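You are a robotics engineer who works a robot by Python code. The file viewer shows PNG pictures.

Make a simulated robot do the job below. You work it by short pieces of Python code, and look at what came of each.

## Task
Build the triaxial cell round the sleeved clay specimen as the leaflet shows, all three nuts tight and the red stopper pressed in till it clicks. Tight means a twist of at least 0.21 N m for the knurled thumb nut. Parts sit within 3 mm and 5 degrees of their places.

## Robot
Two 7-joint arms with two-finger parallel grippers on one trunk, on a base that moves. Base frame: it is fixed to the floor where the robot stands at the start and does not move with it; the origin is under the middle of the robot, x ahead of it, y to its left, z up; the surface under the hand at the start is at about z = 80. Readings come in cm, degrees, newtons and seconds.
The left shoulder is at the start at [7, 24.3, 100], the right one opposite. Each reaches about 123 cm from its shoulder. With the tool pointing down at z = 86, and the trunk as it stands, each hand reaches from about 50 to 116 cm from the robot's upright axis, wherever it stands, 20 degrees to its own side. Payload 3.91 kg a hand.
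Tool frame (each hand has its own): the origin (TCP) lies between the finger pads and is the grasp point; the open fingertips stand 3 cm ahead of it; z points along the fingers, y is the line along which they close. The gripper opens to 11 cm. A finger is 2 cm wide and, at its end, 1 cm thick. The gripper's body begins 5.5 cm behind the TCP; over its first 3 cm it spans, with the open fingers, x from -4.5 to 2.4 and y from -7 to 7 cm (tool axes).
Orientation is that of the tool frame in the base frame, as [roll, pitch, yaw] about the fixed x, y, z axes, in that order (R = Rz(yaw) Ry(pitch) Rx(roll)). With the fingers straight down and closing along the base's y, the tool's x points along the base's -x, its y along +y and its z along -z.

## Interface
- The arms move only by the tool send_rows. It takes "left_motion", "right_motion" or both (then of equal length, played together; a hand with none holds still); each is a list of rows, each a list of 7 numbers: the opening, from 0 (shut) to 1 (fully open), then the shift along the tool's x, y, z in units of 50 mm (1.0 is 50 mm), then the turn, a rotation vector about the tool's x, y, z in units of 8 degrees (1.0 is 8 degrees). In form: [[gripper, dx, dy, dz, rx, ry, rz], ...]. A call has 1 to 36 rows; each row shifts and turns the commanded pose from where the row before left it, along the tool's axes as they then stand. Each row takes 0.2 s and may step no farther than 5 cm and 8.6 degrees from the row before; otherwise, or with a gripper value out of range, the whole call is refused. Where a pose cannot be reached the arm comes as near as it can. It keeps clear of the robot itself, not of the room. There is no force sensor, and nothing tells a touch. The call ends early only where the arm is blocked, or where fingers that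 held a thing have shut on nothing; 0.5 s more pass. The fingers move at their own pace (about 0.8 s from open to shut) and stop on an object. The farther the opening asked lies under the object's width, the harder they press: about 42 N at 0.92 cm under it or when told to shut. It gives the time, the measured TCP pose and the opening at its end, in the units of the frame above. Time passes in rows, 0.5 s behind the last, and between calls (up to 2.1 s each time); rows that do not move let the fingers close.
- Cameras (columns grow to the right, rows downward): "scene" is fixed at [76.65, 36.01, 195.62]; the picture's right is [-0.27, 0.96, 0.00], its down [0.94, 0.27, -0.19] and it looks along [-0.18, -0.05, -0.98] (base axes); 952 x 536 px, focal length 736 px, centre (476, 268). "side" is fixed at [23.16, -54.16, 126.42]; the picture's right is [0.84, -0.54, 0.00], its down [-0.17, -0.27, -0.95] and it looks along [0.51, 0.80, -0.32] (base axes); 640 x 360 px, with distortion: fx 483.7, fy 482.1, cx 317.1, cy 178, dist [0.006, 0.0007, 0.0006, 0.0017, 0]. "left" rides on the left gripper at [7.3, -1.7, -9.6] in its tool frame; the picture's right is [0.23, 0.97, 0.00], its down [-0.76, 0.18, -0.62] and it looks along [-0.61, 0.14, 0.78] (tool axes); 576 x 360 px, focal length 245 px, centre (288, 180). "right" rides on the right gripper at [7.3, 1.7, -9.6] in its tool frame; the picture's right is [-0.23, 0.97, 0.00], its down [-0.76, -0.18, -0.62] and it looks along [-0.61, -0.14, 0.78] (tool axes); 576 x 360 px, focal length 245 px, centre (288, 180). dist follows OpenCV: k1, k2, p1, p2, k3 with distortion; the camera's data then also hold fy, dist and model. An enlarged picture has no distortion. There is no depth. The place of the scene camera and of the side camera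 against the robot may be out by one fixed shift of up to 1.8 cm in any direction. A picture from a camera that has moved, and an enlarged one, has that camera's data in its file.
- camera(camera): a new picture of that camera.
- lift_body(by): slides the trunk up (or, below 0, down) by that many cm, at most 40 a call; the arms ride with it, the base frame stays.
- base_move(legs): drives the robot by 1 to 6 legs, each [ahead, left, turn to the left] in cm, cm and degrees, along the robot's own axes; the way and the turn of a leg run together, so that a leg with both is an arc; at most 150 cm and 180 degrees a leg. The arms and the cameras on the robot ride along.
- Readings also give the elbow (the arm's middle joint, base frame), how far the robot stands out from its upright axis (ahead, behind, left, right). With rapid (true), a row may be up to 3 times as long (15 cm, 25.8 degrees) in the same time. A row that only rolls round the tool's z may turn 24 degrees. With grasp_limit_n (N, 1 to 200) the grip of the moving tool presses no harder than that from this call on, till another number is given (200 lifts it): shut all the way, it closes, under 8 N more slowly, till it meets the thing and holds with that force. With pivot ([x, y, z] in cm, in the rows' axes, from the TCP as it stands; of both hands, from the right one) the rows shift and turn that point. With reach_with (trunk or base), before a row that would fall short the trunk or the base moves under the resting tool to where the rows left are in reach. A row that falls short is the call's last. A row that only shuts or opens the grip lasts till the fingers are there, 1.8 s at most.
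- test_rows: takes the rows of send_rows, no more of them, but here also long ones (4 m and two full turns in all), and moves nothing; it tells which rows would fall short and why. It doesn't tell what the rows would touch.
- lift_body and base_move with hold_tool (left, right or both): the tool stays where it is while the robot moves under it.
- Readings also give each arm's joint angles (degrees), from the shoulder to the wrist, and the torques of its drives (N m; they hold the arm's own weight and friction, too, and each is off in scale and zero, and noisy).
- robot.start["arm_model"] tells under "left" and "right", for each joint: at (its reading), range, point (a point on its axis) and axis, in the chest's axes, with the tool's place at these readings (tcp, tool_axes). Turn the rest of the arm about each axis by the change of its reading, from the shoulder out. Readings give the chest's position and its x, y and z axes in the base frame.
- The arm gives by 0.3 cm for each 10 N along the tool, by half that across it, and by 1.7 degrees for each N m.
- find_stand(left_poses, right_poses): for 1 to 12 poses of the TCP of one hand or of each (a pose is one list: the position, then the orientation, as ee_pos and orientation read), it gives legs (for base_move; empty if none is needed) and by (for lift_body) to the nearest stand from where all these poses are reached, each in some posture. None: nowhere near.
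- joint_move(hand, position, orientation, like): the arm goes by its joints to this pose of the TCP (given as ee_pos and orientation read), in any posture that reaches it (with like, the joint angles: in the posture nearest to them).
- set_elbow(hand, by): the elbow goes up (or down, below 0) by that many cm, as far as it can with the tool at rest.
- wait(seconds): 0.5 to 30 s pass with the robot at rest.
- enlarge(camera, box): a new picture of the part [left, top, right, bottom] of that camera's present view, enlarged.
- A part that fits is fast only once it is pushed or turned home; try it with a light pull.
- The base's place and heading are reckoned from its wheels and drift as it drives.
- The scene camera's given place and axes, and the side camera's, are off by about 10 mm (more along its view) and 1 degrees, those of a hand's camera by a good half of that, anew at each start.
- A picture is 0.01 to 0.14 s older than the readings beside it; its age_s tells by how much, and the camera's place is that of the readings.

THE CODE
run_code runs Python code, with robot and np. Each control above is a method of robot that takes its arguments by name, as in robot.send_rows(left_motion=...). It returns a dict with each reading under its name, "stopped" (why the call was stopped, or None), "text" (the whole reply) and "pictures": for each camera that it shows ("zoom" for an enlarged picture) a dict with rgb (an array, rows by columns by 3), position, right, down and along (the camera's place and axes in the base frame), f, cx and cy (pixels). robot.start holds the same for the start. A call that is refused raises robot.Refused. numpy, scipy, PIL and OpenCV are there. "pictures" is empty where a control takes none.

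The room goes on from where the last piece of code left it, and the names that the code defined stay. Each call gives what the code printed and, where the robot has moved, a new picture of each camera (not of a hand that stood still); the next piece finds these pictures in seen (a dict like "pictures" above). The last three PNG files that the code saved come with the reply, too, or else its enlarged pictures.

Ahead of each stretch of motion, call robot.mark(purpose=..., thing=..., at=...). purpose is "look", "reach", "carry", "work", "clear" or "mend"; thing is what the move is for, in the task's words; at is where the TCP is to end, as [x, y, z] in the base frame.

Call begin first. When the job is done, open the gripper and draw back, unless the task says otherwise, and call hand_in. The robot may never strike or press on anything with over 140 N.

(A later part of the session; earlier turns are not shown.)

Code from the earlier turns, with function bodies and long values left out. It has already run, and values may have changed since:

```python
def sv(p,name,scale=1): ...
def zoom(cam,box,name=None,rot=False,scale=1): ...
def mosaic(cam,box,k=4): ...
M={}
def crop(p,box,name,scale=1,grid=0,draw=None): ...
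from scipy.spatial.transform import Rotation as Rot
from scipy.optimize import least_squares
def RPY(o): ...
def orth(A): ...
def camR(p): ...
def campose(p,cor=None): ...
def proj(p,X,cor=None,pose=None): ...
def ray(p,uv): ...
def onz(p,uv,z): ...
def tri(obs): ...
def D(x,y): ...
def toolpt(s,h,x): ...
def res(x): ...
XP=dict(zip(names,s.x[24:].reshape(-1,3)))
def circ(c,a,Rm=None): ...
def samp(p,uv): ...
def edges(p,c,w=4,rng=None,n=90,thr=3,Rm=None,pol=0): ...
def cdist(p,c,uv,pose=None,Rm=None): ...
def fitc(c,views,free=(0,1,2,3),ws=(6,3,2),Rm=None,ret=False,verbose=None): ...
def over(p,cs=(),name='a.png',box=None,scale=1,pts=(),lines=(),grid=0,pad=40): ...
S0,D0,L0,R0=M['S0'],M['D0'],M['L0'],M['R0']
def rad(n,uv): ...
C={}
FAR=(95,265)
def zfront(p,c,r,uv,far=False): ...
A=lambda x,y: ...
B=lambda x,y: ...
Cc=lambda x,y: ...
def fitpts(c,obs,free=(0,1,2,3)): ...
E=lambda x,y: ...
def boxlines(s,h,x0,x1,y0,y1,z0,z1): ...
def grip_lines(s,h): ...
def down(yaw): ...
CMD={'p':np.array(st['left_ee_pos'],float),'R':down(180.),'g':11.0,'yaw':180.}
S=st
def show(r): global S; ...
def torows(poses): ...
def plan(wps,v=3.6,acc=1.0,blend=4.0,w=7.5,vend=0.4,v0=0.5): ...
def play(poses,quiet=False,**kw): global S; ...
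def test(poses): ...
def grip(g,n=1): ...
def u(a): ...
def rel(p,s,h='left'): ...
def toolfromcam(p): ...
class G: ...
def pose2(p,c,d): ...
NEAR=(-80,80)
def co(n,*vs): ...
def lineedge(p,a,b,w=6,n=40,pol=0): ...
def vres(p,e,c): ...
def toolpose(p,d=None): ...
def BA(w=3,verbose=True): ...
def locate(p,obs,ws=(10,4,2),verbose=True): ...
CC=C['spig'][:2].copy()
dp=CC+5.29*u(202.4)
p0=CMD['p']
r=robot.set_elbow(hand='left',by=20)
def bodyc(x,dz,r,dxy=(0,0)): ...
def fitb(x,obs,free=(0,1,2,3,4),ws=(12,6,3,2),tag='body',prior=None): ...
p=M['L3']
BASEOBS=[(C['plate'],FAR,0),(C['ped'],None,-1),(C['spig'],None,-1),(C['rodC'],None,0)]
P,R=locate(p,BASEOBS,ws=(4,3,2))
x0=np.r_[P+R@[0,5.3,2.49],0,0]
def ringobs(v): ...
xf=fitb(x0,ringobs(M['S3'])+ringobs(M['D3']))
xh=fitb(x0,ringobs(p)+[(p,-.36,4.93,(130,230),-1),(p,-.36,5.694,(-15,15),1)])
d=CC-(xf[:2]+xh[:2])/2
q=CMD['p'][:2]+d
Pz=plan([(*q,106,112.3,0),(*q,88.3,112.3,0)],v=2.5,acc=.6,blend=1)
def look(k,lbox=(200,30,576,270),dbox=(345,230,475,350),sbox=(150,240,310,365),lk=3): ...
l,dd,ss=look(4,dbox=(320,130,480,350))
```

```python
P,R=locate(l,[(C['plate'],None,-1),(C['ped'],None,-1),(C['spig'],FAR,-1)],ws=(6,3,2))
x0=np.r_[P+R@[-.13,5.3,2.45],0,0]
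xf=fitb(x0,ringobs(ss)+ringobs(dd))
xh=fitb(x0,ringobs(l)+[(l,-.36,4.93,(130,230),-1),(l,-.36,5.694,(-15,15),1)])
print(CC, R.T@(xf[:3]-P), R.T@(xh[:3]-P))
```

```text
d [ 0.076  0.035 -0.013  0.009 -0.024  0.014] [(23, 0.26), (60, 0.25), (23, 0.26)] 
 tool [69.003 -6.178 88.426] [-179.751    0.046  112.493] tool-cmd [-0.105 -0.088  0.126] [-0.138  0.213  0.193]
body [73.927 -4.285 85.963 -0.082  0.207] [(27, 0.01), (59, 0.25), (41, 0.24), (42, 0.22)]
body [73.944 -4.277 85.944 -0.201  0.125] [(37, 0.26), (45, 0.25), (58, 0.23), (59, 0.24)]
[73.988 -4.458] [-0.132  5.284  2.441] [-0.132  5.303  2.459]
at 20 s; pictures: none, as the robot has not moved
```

```python
d=CC-(xf[:2]+xh[:2])/2; q=CMD['p'][:2]+d
play(plan([(*q,87.4,112.3,0),(*q,CMD['p'][2]-1.71,112.3,0)],v=.7,blend=.4,vend=.2))
s2=mosaic('scene',(150,255,310,355),5); d2=mosaic('side',(350,255,470,325),5)
x=fitb(np.r_[CC,84.25,0,0],ringobs(s2)+ringobs(d2))
if np.linalg.norm(x[:2]-CC)<.09:
    robot.mark(purpose="clear",thing="sealing ring",at=[float(q[0]),float(q[1]),90.])
    play(grip(2.2))
    l,dd,ss=look(5)
    x=fitb(np.r_[CC,82.6,0,0],ringobs(ss)+[(dd,-.36,5.694,NEAR,1)],ws=(6,3,2))
    sv(l,'a.png'); sv(dd,'b.png',2); sv(ss,'c.png')
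```

```text
t 20.9 stopped None pos [69.14, -6.49, 86.83] ori [-180.0, 0.0, 112.4] w 0.68
   meas-cmd [-0.02  -0.223  0.24 ] [-0.   0.   0.1] q [90.9, 17.8, -117.1, 100.7, 85.0, -63.3, 16.5] tq [44.81, 1.09, 14.99, 1.24, 0.03, -0.04, -0.3] elbow [59.67, 37.65, 129.29] chest [1.33, -0.25, 129.91] [-0.06, 0.14, 0.1]
body [73.975 -4.606 84.41  -0.156  0.093] [(23, 1.11), (44, 0.47), (41, 0.2), (42, 0.17)]
at 21 s; pictures: scene, left, side, 182_zoom.png, 183_zoom.png
```

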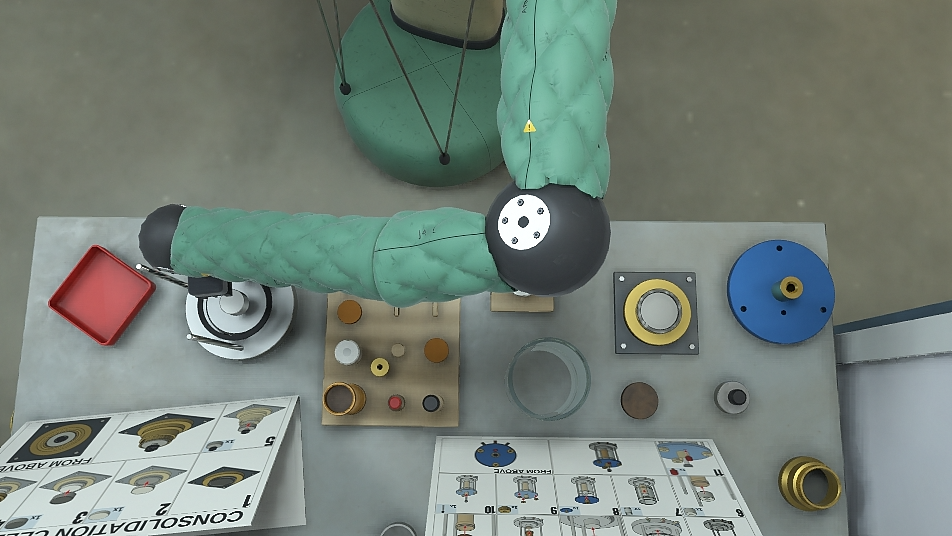

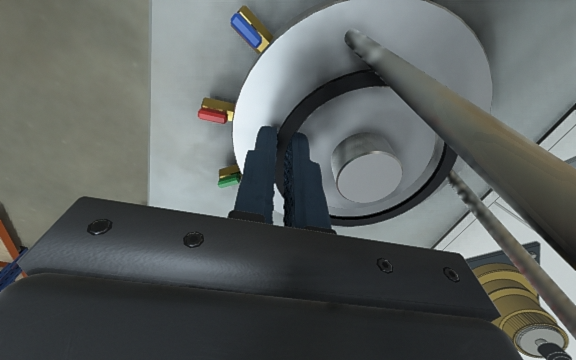

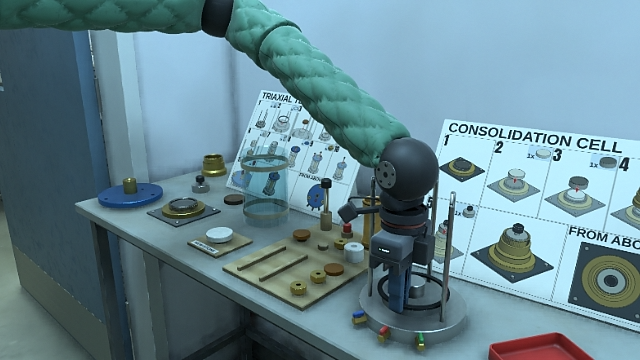

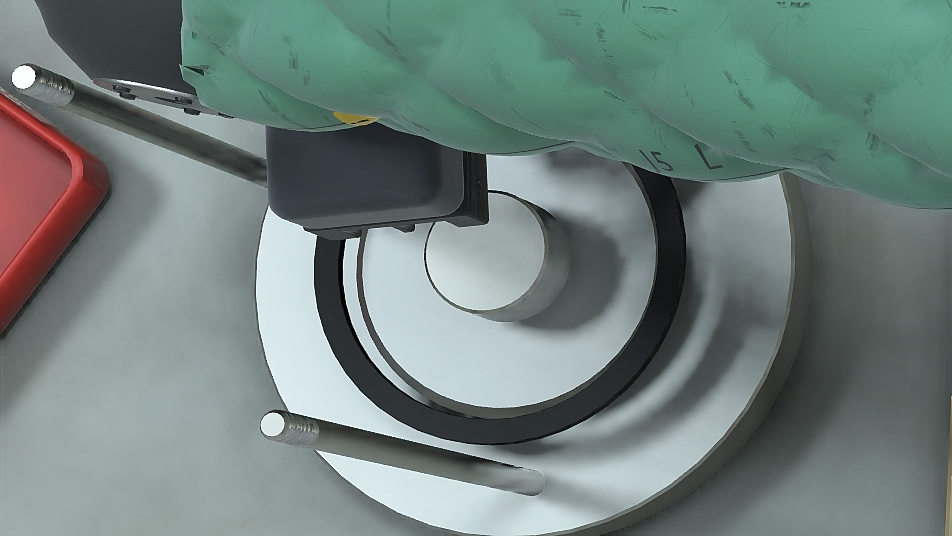

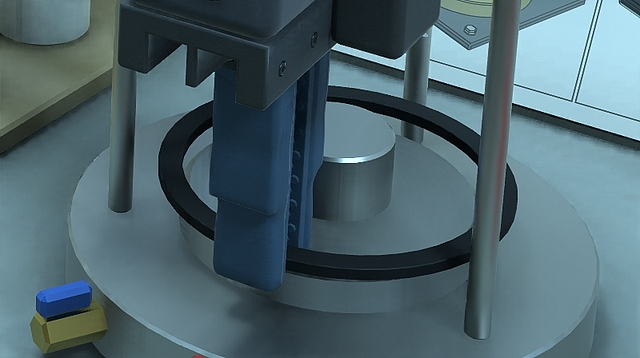

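```python
l,dd,ss=look(5,dbox=(320,130,480,350))
P,R=locate(l,[(C['plate'],None,-1),(C['ped'],None,-1),(C['spig'],FAR,-1)],ws=(6,3,2))
x0=np.r_[P+R@[-.13,5.3,2.45],0,0]
xf=fitb(x0,ringobs(ss)+ringobs(dd),ws=(3,2))
xh=fitb(x0,ringobs(l)+[(l,-.36,4.93,(130,230),-1),(l,-.36,5.694,(-15,15),1)],ws=(3,2))
print(CC, R.T@(xf[:3]-P), R.T@(xh[:3]-P))
print(fitc(C['rodB'],[(dd,FAR)],free=(0,2),ws=(3,2)),C['rodB'])
sv(dd,'b.png',1.5); sv(l,'a.png')
```

```text
d [ 0.069 -0.002 -0.07  -0.01  -0.016  0.005] [(22, 0.26), (60, 0.23), (19, 0.27)] 
 tool [69.12  -6.44  86.809] [-179.885    0.019  112.541] tool-cmd [-0.041 -0.173  0.219] [-0.062  0.099  0.241]
body [74.044 -4.545 84.359 -0.048  0.085] [(28, 0.24), (35, 0.16), (41, 0.22), (44, 0.13)]
body [74.064 -4.533 84.34  -0.127  0.032] [(41, 0.21), (48, 0.22), (58, 0.25), (60, 0.21)]
[73.988 -4.458] [-0.137  5.28   2.44 ] [-0.133  5.302  2.458]
[ 68.973   0.161 102.884   0.294] [ 68.981   0.161 102.883   0.294]
at 21 s; pictures: b.png, a.png
```

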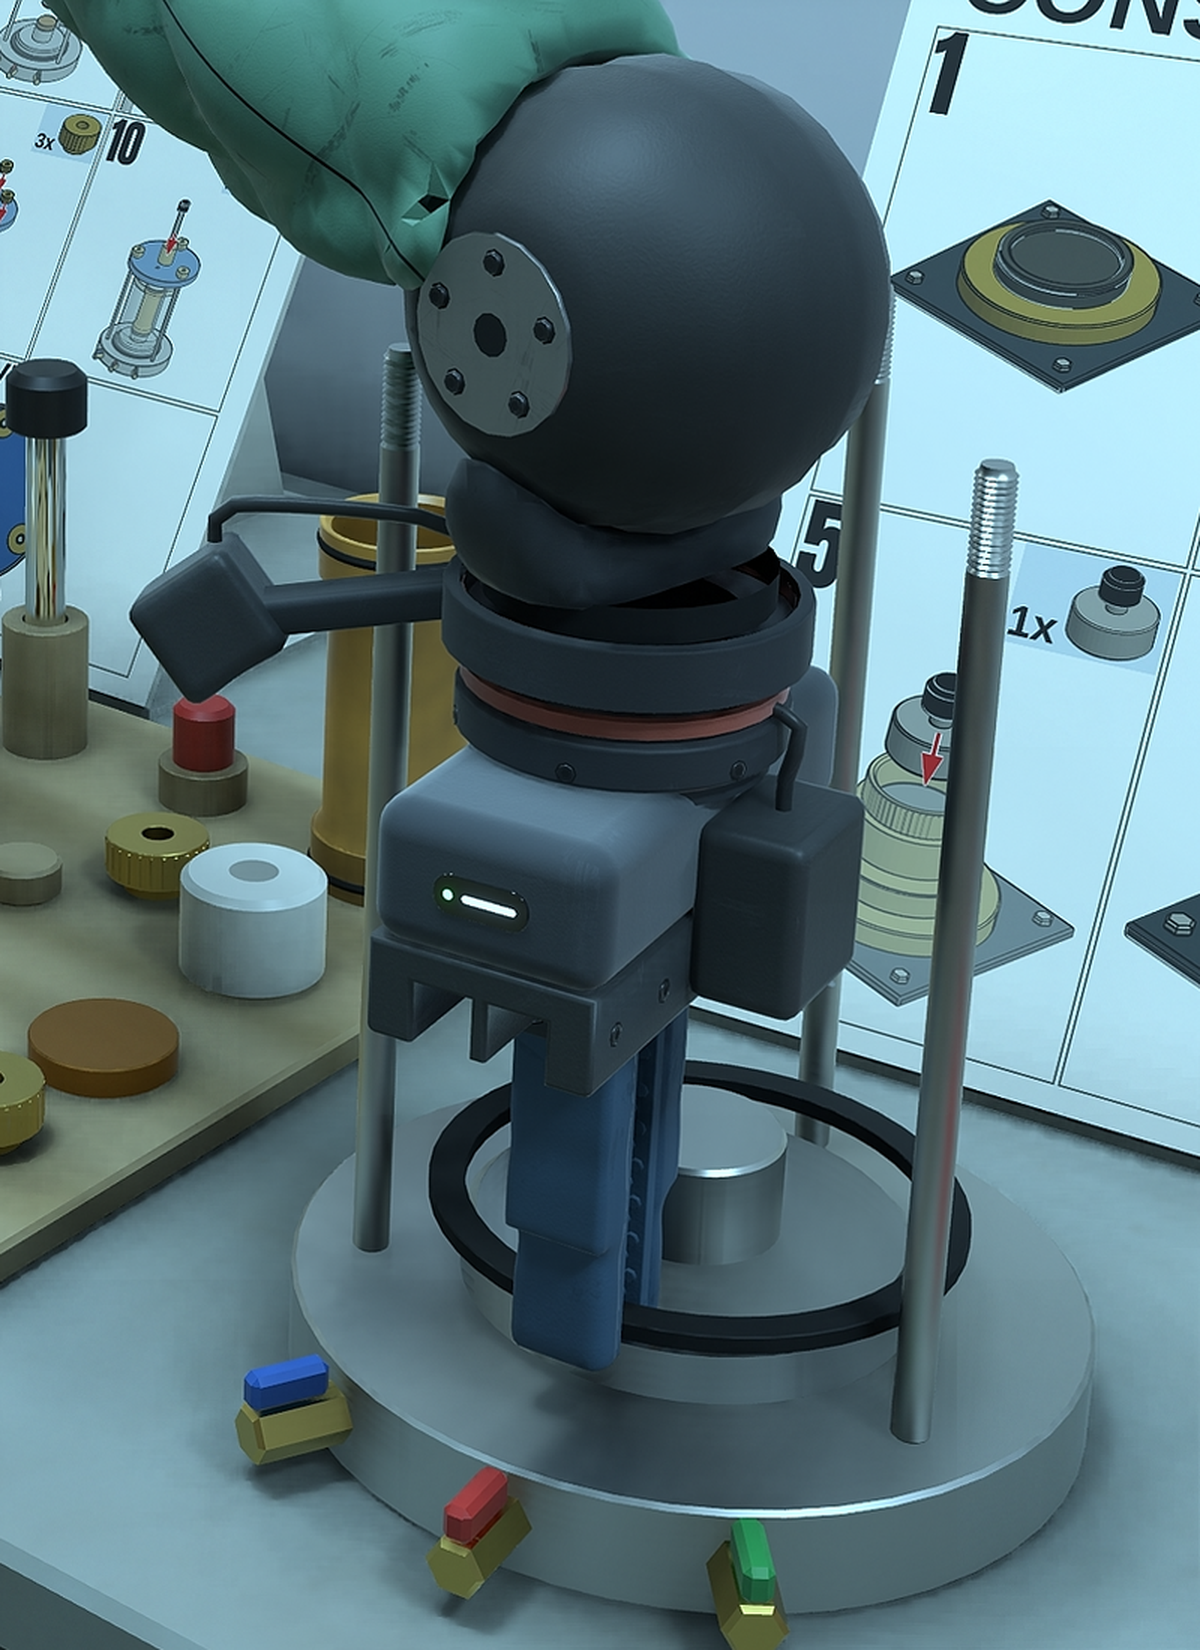

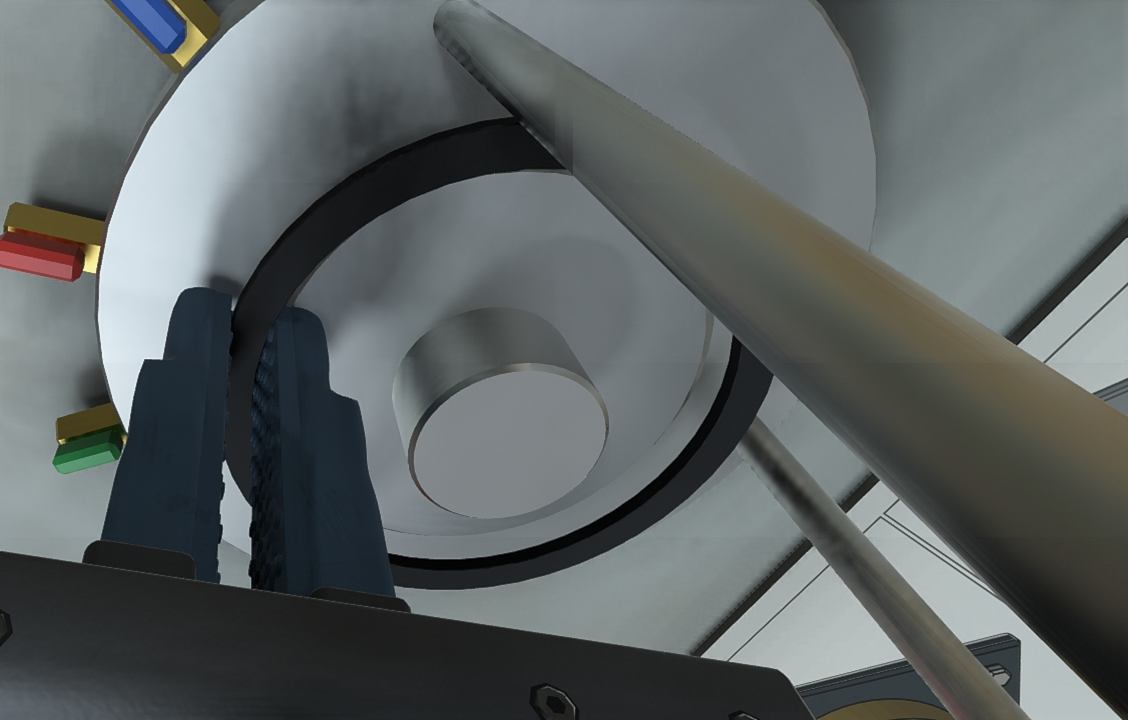

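```python
q=CMD['p']+[-.04,.06,.04]
play([(q,CMD['R'],0,112.3)],quiet=True)
robot.mark(purpose="clear",thing="sealing ring",at=[float(q[0]),float(q[1]),90.])
play(grip(2.2))
l,dd,ss=look(6)
x=fitb(np.r_[CC,82.6,0,0],[(ss,0,5.694,FAR,1),(ss,-.36,5.694,NEAR,1),(dd,-.36,5.694,NEAR,1)],ws=(6,3,2)); print(CC)
sv(l,'a.png'); sv(dd,'b.png',2); sv(ss,'c.png')
```

```text
t 21.9 stopped None pos [69.05, -6.44, 86.76] ori [-180.0, 0.0, 112.3] w 2.18
   meas-cmd [-0.07  -0.233  0.13 ] [-0.  0.  0.] q [90.9, 17.9, -117.1, 100.9, 85.0, -63.3, 16.5] tq [46.74, 3.48, 15.14, -0.49, -0.34, -0.65, -0.26] elbow [59.51, 37.9, 129.03] chest [1.31, -0.21, 129.95] [-0.06, 0.14, 0.1]
body [73.989 -4.427 82.607 -0.141  0.102] [(29, 0.25), (49, 0.25), (55, 0.24)]
[73.988 -4.458]
at 22 s; pictures: scene, left, side, a.png, b.png, c.png
```

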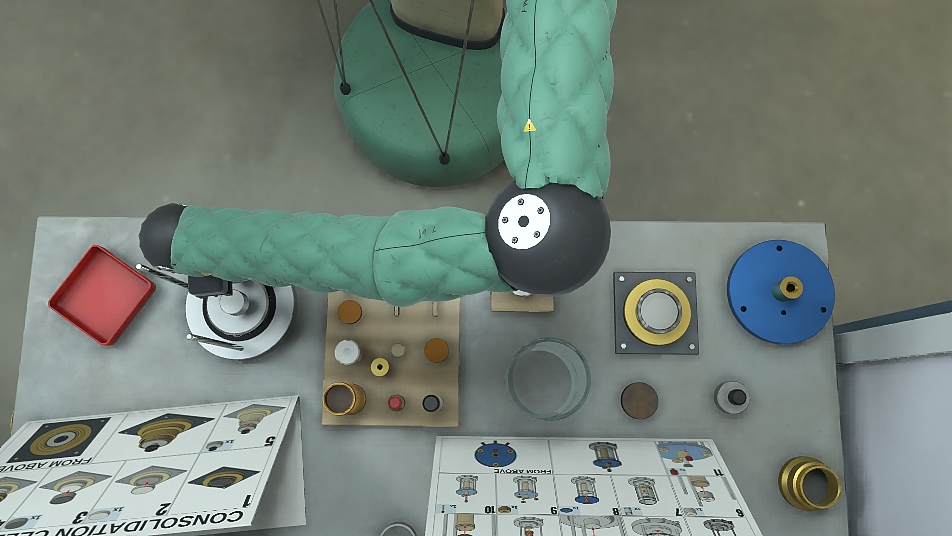

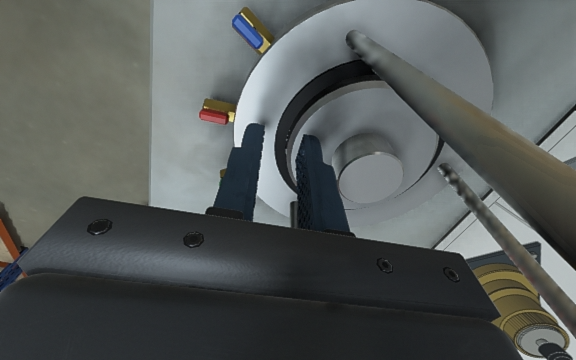

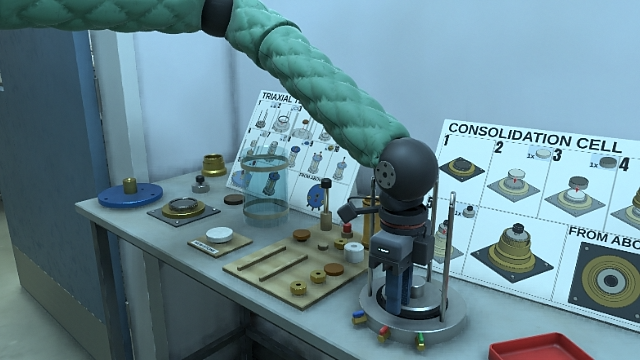

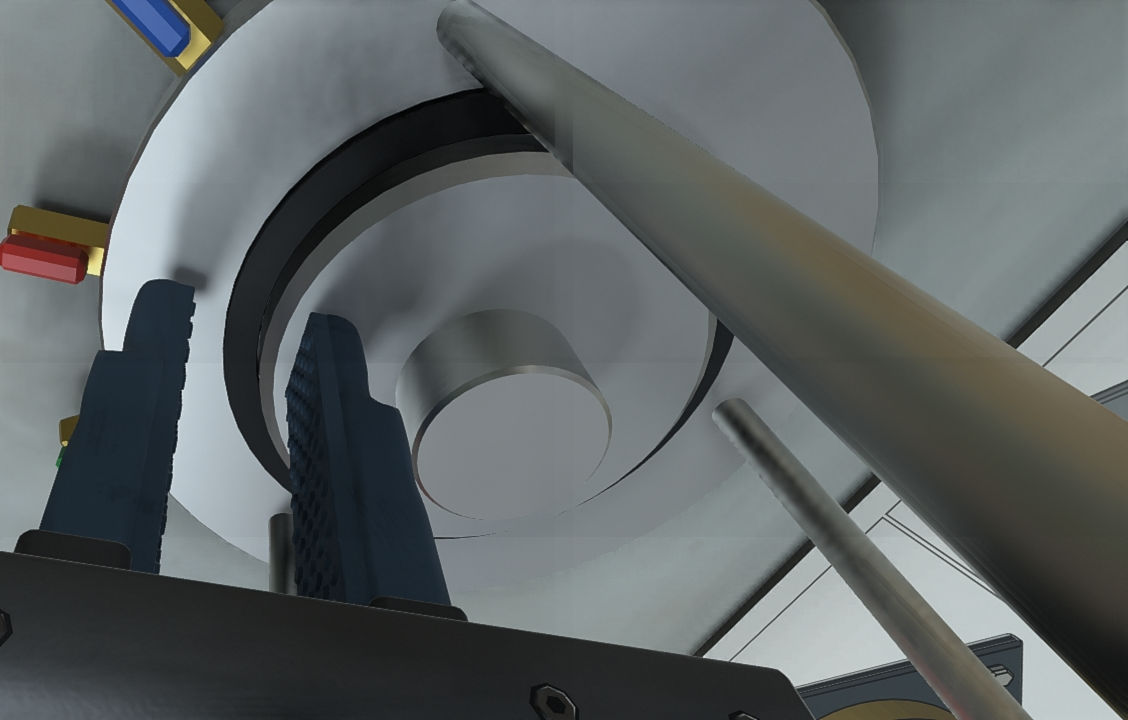

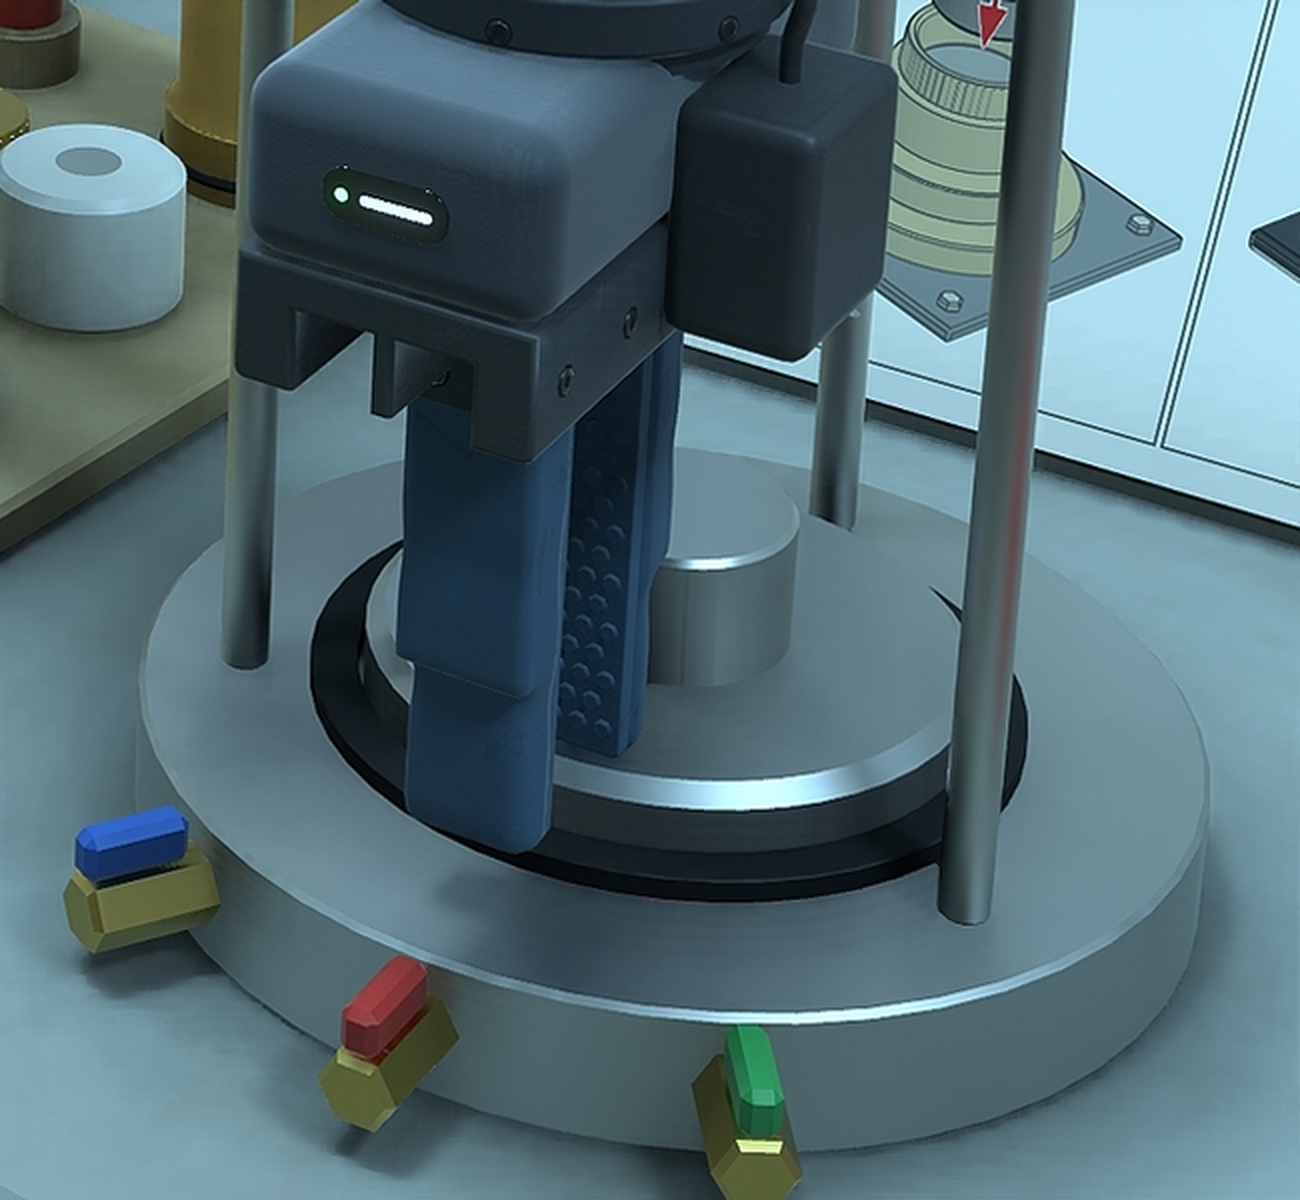

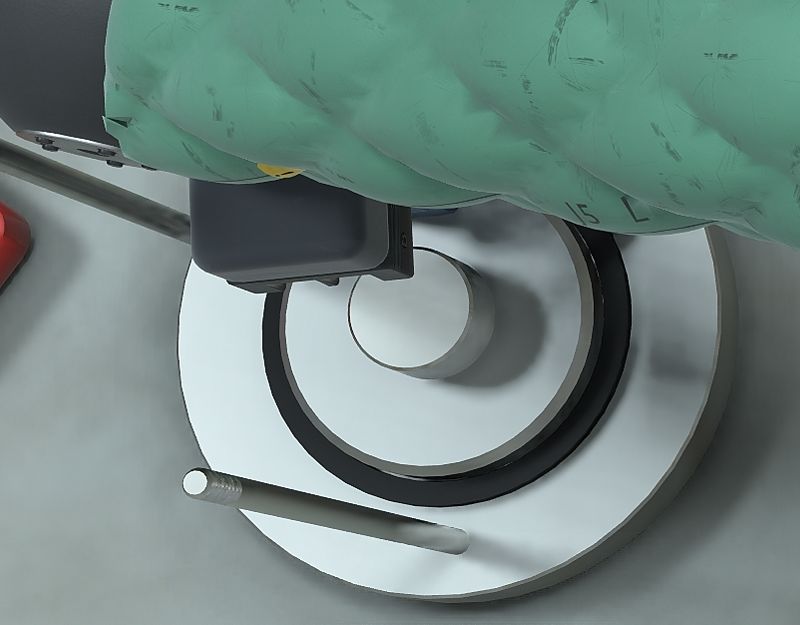

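```python
def cylpts(c,r,z0,z1,top=True,step=.5):
    n=max(8,int(2*np.pi*r/step)); a=np.linspace(0,2*np.pi,n,endpoint=False)
    out=[np.c_[c[0]+r*np.cos(a),c[1]+r*np.sin(a),np.full(n,z)] for z in np.linspace(z0,z1,max(2,int((z1-z0)/step)+1))]
    if top:
        for rr in np.arange(0,r,step):
            m=max(1,int(2*np.pi*rr/step)); b=np.linspace(0,2*np.pi,m,endpoint=False); out.append(np.c_[c[0]+rr*np.cos(b),c[1]+rr*np.sin(b),np.full(m,z1)])
    return np.concatenate(out)
def quad(a,b,c,n=45):
    a,b,c=map(np.array,(a,b,c)); s,t=np.meshgrid(np.linspace(0,1,n),np.linspace(0,1,n)); return a+s.reshape(-1,1)*(b-a)+t.reshape(-1,1)*(c-a)
C['cyli']=fitc([72.04,43.7,97.0,4.9],[(M['S1'],),(L0,)],verbose='cyl in',ws=(4,3,2))
l1a=onz(S0,(1746,945),80.3); l1b=onz(S0,(2850,958),80.3); up=XP['l1c']-XP['l1r']; up/=np.linalg.norm(up); print(up)
WORLD={'rodA':cylpts(C['rodA'],.4,82,102.9),'rodB':cylpts(C['rodB'],.4,82,102.9),'rodC':cylpts(C['rodC'],.4,82,102.9),
'plate':cylpts(CC,8.5,81,82.24,step=1),'spig':cylpts(CC,4.85,82,83.64),'ped':cylpts(CC,1.9,83.6,85.84),
'spec':cylpts(C['speci'],2.3,80.8,91.25),'cap':cylpts(C['capd'],1.9,80.8,83.64),'stA':cylpts(C['stA'],1.9,80.8,81.6),'stB':cylpts(C['stB'],1.9,81.8,82.6),
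'nut1':cylpts(C['nut1'],1.4,80.8,82.42),'nut2':cylpts(C['nut2'],1.4,80.8,82.42),'nut3':cylpts(C['nut3'],1.4,80.8,82.42),
'ram':cylpts(C['ram'],1.2,84.8,92.62),'ramh':cylpts(C['ram'],1.3,80.8,84.8),'stop':cylpts(C['stop'],.9,82,83.82),'stoph':cylpts(C['stop'],1.35,80.8,82),
'post':cylpts(XP['post'],1.1,80.8,81.8),'post2':cylpts(C['stB'],1.1,80.8,81.8),
'cyl':cylpts(C['cyli'],5.6,80,97.05,top=False),'leaf1':quad(l1a,l1b,l1a+up*30),'leaf2':quad(XP['l2k'],onz(S0,(108,888),80.3),XP['l2t']),
'lid':np.r_[cylpts(C['bush'],8.2,80,81.7,step=1),cylpts(C['bush'],1.7,81.7,85.3)],'collar':cylpts(XP['collar'],4.3,80,85.3),'cons':cylpts([56.5,58.5],7,80,83.5,step=1),
'rhand':np.r_[cylpts([77.7,-12.6],1.5,139,153),cylpts([77.7,-18.8],5.5,147,165),cylpts([69.5,-16.9],2.2,150.5,155)]}
def sbox(q,lo,hi):
    lo=np.array(lo);hi=np.array(hi); d=np.abs(q-(lo+hi)/2)-(hi-lo)/2; return np.linalg.norm(np.maximum(d,0),axis=1)+np.minimum(d.max(1),0)
def scap(q,a,b,r):
    a=np.array(a,float);b=np.array(b,float); t=np.clip((q-a)@(b-a)/max((b-a)@(b-a),1e-9),0,1); return np.linalg.norm(q-a-t[:,None]*(b-a),axis=1)-r
def scyl(q,c,r,z0,z1,ri=None):
    rr=np.hypot(q[:,0]-c[0],q[:,1]-c[1]); d=np.c_[rr-r if ri is None else np.abs(rr-(r+ri)/2)-(r-ri)/2,np.abs(q[:,2]-(z0+z1)/2)-abs(z1-z0)/2]; return np.linalg.norm(np.maximum(d,0),axis=1)+np.minimum(d.max(1),0)
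def clear(poses,held=None,wid=None,lim=2.5,skip=()):
    best={}; prev=(CMD['p'],CMD['R'],CMD['g'],CMD['yaw'])
    for i,ps in enumerate(poses):
        for t in (.34,.67,1):
            p=prev[0]+(ps[0]-prev[0])*t; R=Rot.from_rotvec(Rot.from_matrix(ps[1]@prev[1].T).as_rotvec()*t).as_matrix()@prev[1]; w=(ps[2] if wid is None else wid)/2
            for n,X in WORLD.items():
                if n in skip: continue
                q=(X-p)@R; q=q[np.hypot(q[:,0],q[:,1])<15]
                if not len(q): continue
                qa=np.c_[q[:,0],np.abs(q[:,1]),q[:,2]]
                ds={'tip':sbox(qa,[-1,w,.5],[1,w+1,3]),'finger':sbox(qa,[-1.2,w,-7],[1.2,w+1.5,.7]),'body':sbox(q,[-2.4,-5.7,-10.5],[2.4,5.7,-5.5]),'box':sbox(q,[-4.5,-1.7,-11],[-2.4,1.7,-6]),
                    'wrist':scyl(q,(0,0),3.8,-15,-10),'ball':scap(q,[0,0,-19],[0,0,-19],5),'cam':np.minimum(scap(q,[8.2,-1.9,-10.7],[8.2,-1.9,-10.7],2.1),scap(q,[3.5,-.8,-12.5],[8.2,-1.9,-11],1))}
                if held: ds['held']=held(q)
                for k,d in ds.items():
                    if d.min()<best.get(n,(lim,))[0]: best[n]=(round(float(d.min()),2),k,i)
        prev=ps
    print(len(poses),'rows; clearance',best); return best
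OFF=np.array([-.12,-.15,.15])
b=C['stB'][:2]-OFF[:2]
Pz=plan([(66,-7.6,91,112.3,2.2),(63,-4,101,114,2.6),(b[0]-2,b[1]-6,100,148,5.4),(*b,92,150,5.4),(*b,86.6,150,5.4)],blend=[4,8,7,3]); clear(Pz); test(Pz)
```

```text
cyl in [72.041 43.692 96.765  4.914] [(87, 0.21), (74, 0.32)]
[0.483 0.128 0.866]
19 rows; clearance {'rodA': (1.65, 'box', 0), 'rodB': (0.61, 'body', 4), 'plate': (1.64, 'tip', 0), 'spig': (0.24, 'tip', 0), 'ped': (0.93, 'finger', 0), 'ram': (1.94, 'body', 18), 'stB': (1.18, 'tip', 18), 'post2': (2.3, 'tip', 18)}
19 rows: every row is in reach
at 22 s; pictures: scene, side
```

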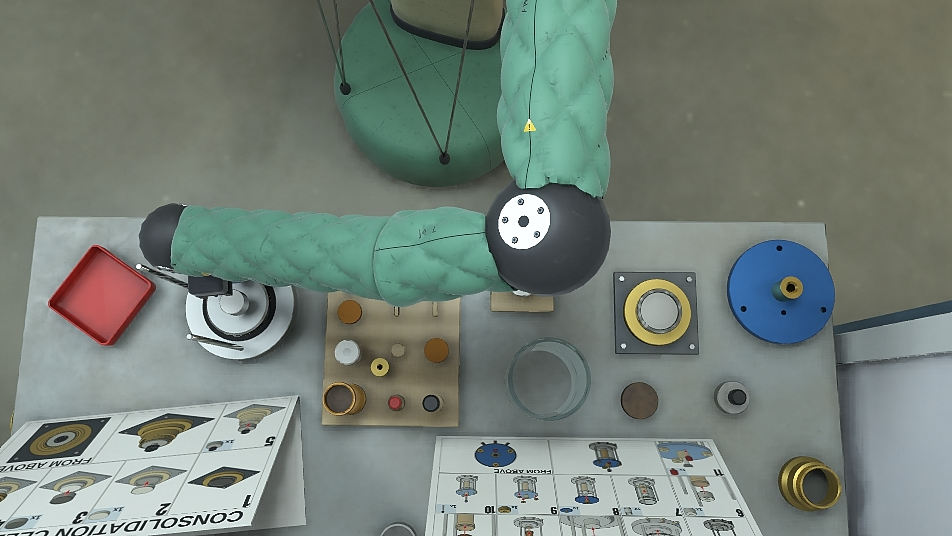

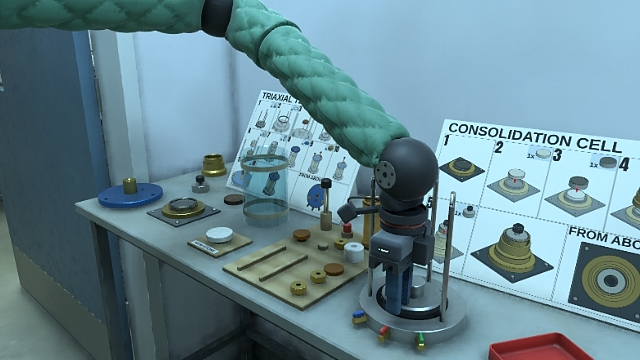

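```python
Pz=plan([(66,-7.8,92,112.3,2.2),(62.5,-7.5,102.5,114,2.6),(b[0]-2,b[1]-6,100.5,148,5.4),(*b,92,150,5.4),(*b,86.2,150,5.4,2)],blend=[4,7,7,3]); cl=clear(Pz)
assert cl.get('rodB',(9,))[0]>1.5
robot.mark(purpose="reach",thing="lower porous stone",at=[float(C['stB'][0]),float(C['stB'][1]),85.])
play(Pz)
l,_,_=look(7,lbox=(130,30,506,270),dbox=None,sbox=None)
P,R=locate(l,[(C['stB'],FAR,1),(C['nut3'],),(C['nut3o'],FAR),(C['capd'],),(C['stop'],)],ws=(6,3,2))
over(l,[C[k] for k in ('stB','nut3','nut3o','capd','stop')],'a.png',box=[0,0,1128,720])
for v in (l,M['L2'],D0): print(fitc(C['stB']-[0,0,.75,0],[(v,(-50,50))],free=(2,),ws=(4,2)))
```

```text
20 rows; clearance {'rodA': (1.64, 'box', 0), 'rodB': (0.89, 'finger', 7), 'plate': (1.67, 'tip', 0), 'spig': (0.27, 'tip', 0), 'ped': (0.93, 'finger', 0), 'ram': (1.94, 'body', 19), 'stB': (0.86, 'tip', 19), 'post2': (2.0, 'tip', 19)}
Traceback (most recent call last):
  File "code26", line 3, in <module>
    assert cl.get('rodB',(9,))[0]>1.5
           ^^^^^^^^^^^^^^^^^^^^^^^^^^
AssertionError
at 22 s; pictures: none, as the robot has not moved
```

```python
Pz=plan([(66,-7.8,92,112.3,2.2),(62,-7.5,102,114,2.2),(62,6,102,126,3),(b[0]-1,b[1]-2,99,149,5.4),(*b,91,150,5.4),(*b,86.2,150,5.4,2)],blend=[4,7,7,7,3]); cl=clear(Pz)
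assert cl.get('rodB',(9,))[0]>1.5
robot.mark(purpose="reach",thing="lower porous stone",at=[float(C['stB'][0]),float(C['stB'][1]),85.])
play(Pz)
l,_,_=look(7,lbox=(130,30,506,270),dbox=None,sbox=None)
P,R=locate(l,[(C['stB'],FAR,1),(C['nut3'],),(C['nut3o'],FAR),(C['capd'],),(C['stop'],)],ws=(6,3,2))
over(l,[C[k] for k in ('stB','nut3','nut3o','capd','stop')],'a.png',box=[0,0,1128,720])
for v in (l,M['L2'],D0): print(fitc(C['stB']-[0,0,.75,0],[(v,(-50,50))],free=(2,),ws=(4,2)))
```

```text
20 rows; clearance {'rodA': (1.64, 'box', 0), 'rodB': (1.76, 'ball', 0), 'plate': (1.68, 'tip', 0), 'spig': (0.28, 'tip', 0), 'ped': (0.93, 'finger', 0), 'ram': (1.94, 'body', 19), 'stB': (0.86, 'tip', 19), 'post2': (2.0, 'tip', 19)}
t 27.1 stopped None pos [72.02, 27.05, 86.33] ori [-179.9, -0.1, 149.8] w 5.26
   meas-cmd [-0.095 -0.134  0.13 ] [-0.036  0.137 -0.2  ] q [95.0, 48.0, -123.2, 106.6, 84.1, -60.6, 29.1] tq [40.63, 0.52, 17.74, 1.07, -0.06, -0.08, -0.44] elbow [45.41, 62.3, 130.73] chest [1.31, 0.14, 129.48] [-0.06, 0.14, 0.1]
d [-0.015 -0.022 -0.116  0.022  0.032 -0.032] [(60, 0.22), (41, 0.64), (2, 0.08), (0, None), (0, None)] 
 tool [72.045 27.037 86.358] [-179.836   -0.011  149.692] tool-cmd [-0.07  -0.147  0.158] [-0.136  0.091 -0.308]
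[71.995 27.034 81.86   1.882]
[71.995 27.034 81.863  1.882]
[71.995 27.034 81.846  1.882]
at 27 s; pictures: scene, left, side, a.png
```

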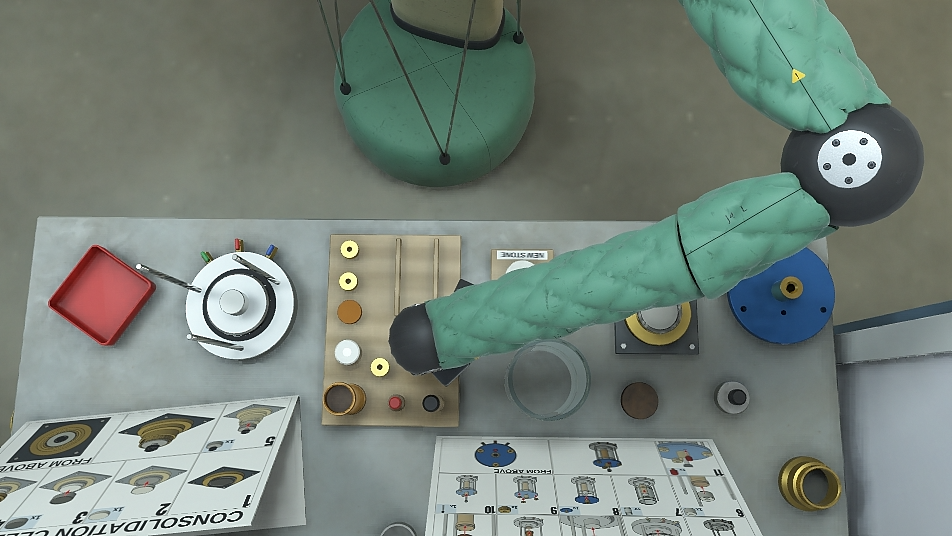

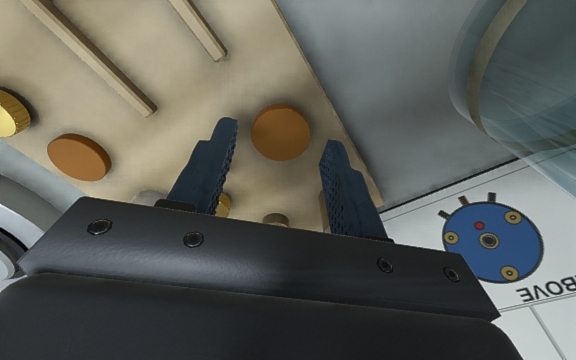

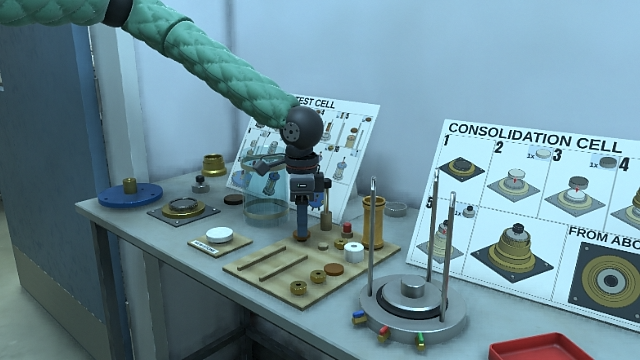

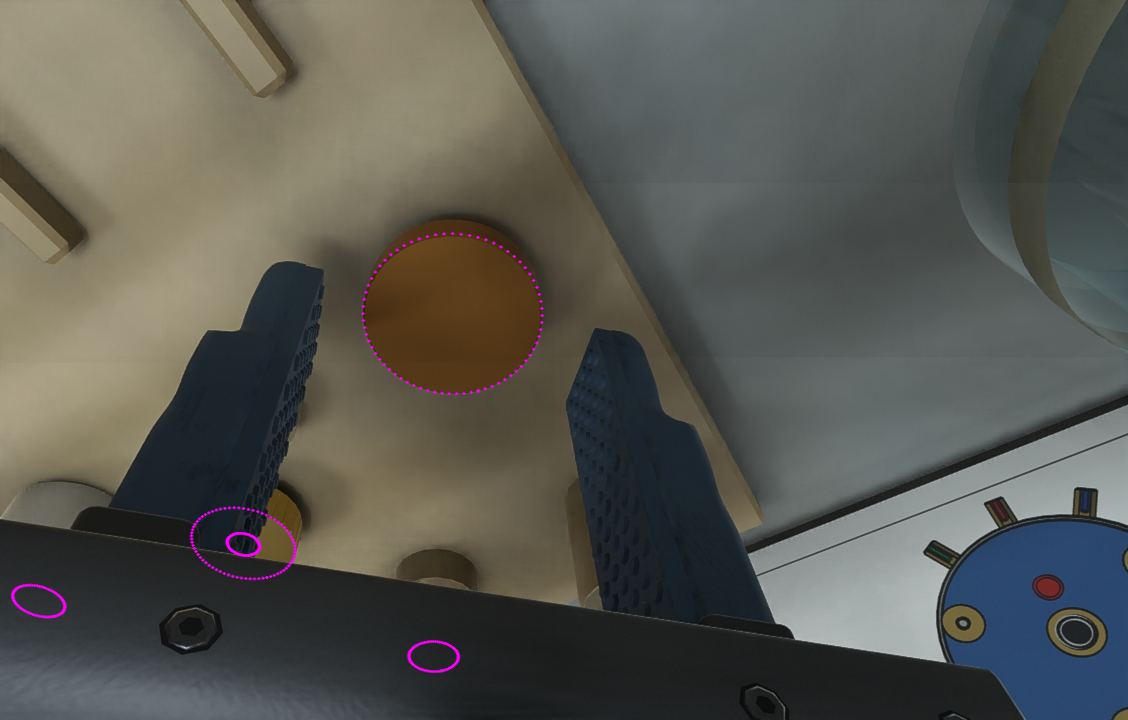

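```python
off=P-CMD['p']; tg=np.r_[C['stB'][:2],85.02]-off
play(plan([(*tg,150,5.0)],v=.8),quiet=True); play(grip(0),grasp_limit_n=15)
assert 3.5<S['left_width']<3.95
del WORLD['stB']
OC=np.array([-.05,-.2,.15]); c=CC-OC[:2]
p0=CMD['p']; e=c+13*u(79.85)
Pz=plan([(p0[0]-.3,p0[1]-.3,91,150,0),(p0[0]-.5,p0[1]-4,100,125,0),(*e,101.5,84,0),(*c,101.5,79.85,0,2.5),(*c,96,79.85,0,2),(*c,90.2,79.85,0,1.6)],blend=[3,5,5,2.2,1])
cl=clear(Pz,held=lambda q:scyl(q,(0,0),1.9,2.4,3.2),wid=3.8); test(Pz)
```

```text
t 29.8 stopped None pos [72.08, 27.2, 84.91] ori [-179.7, -0.1, 150.1] w 3.67
   meas-cmd [0.015 0.019 0.048] [-0.21   0.236  0.1  ] q [93.7, 47.8, -123.1, 105.9, 83.3, -59.8, 29.4] tq [41.81, -0.21, 17.47, 1.86, 0.09, -0.26, -0.32] elbow [45.82, 62.12, 129.91] chest [1.3, 0.16, 129.48] [-0.06, 0.14, 0.1]
23 rows; clearance {'ram': (1.99, 'body', 0), 'post2': (0.2, 'held', 0), 'rodB': (0.66, 'body', 18), 'rodC': (0.67, 'body', 22), 'rodA': (2.06, 'box', 18), 'ped': (1.16, 'held', 22)}
23 rows: every row is in reach
at 30 s; pictures: scene, left, side
```

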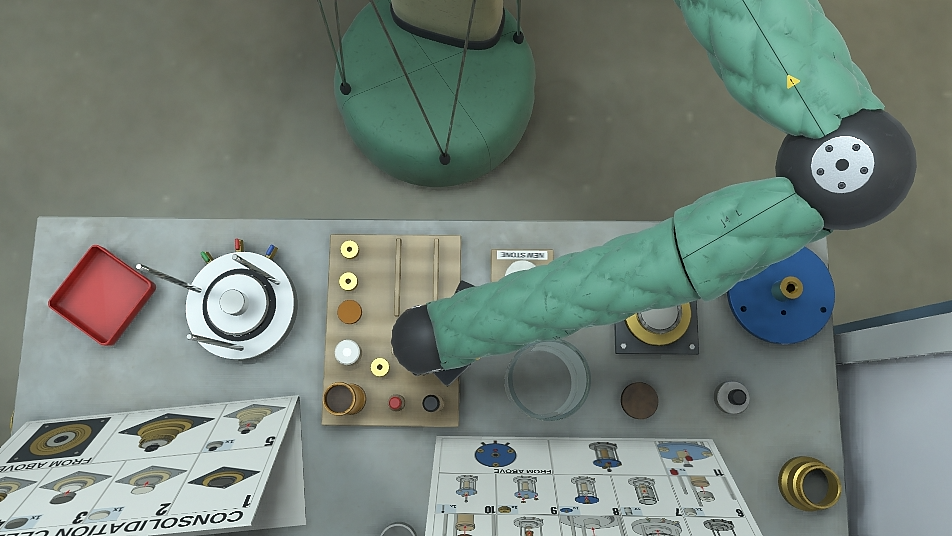

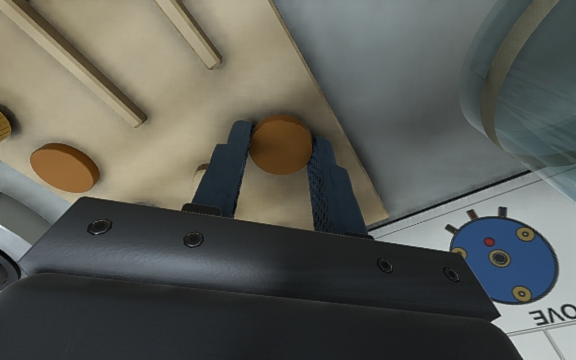

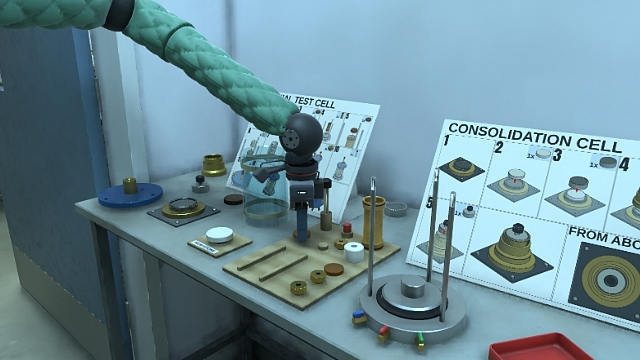

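```python
robot.mark(purpose="carry",thing="lower porous stone",at=[float(CC[0]),float(CC[1]),89.05])
Pz=plan([(p0[0]-.3,p0[1]-.3,91,150,0),(p0[0]-.5,p0[1]-4,100,125,0),(*e,101,84,0),(*c,100,79.85,0,2.5)],blend=[3,5,5],acc=.8)
cl=clear(Pz,held=lambda q:scyl(q,(0,0),1.9,2.4,3.2),wid=3.8)
play(Pz)
err=np.array(S['left_ee_pos'])[:2]-CC; print(err); assert np.linalg.norm(err)<.35
play(plan([(*c,90.1,79.85,0)],v=1.8,acc=.6))
l,dd,ss=look(8,lbox=(110,0,486,240))
P,R=locate(l,[(C['plate'],None,-1),(C['ped'],(-70,70),0),(C['spig'],None,-1)],ws=(6,3,2))
def stoneobs(v): return [(v,0,1.882,FAR,0),(v,-.73,1.882,(-60,60),0)]
x0=np.r_[P+R@[0,0,2.4],0,0]
xh=fitb(x0,stoneobs(l),prior=[1,1,1,1,1]); xf=fitb(x0,stoneobs(l)+stoneobs(dd))
over(l,[C['ped'],C['spig'],bodyc(xf,0,1.882)],'a.png',box=[0,0,1128,720]); over(dd,[C['ped'],bodyc(xf,0,1.882)],'b.png',scale=2,pad=200); sv(ss,'c.png')
```

```text
18 rows; clearance {'ram': (1.99, 'body', 0), 'post2': (0.17, 'held', 0), 'rodB': (1.95, 'finger', 15), 'rodC': (1.9, 'finger', 14)}
t 34.5 stopped None pos [74.0, -4.25, 100.1] ori [-179.7, -0.1, 80.0] w 3.67
   meas-cmd [-0.038  0.008  0.1  ] [0.151 0.278 0.15 ] q [99.7, 21.4, -112.4, 100.7, 95.3, -69.9, -23.4] tq [49.96, 0.77, 19.0, -1.36, 0.07, -0.27, -0.28] elbow [58.25, 40.85, 136.55] chest [1.43, -0.2, 129.51] [-0.06, 0.14, 0.1]
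[0.012 0.208]
t 36.5 stopped None pos [74.02, -4.4, 90.18] ori [-179.6, -0.1, 80.0] w 3.67
   meas-cmd [-0.018 -0.142  0.08 ] [0.168 0.376 0.15 ] q [93.5, 19.4, -115.7, 97.4, 89.8, -65.3, -22.8] tq [51.3, 1.42, 18.53, -0.65, -0.04, -0.13, -0.3] elbow [59.19, 39.01, 130.73] chest [1.43, -0.29, 129.29] [-0.06, 0.14, 0.1]
d [ 0.008 -0.01  -0.011  0.002 -0.018  0.002] [(35, 0.19), (60, 0.24), (42, 0.23)] 
 tool [74.035 -4.368 90.183] [-179.777   -0.072   79.813] tool-cmd [-0.002 -0.11   0.083] [ 0.111  0.207 -0.036]
body [74.037 -4.451 87.773 -0.056  0.422] [(56, 0.22), (58, 0.22)]
body [74.042 -4.411 87.861  0.876  0.422] [(51, 0.27), (56, 0.23), (47, 0.24), (46, 0.23)]
at 37 s; pictures: scene, left, side, a.png, b.png, c.png
```

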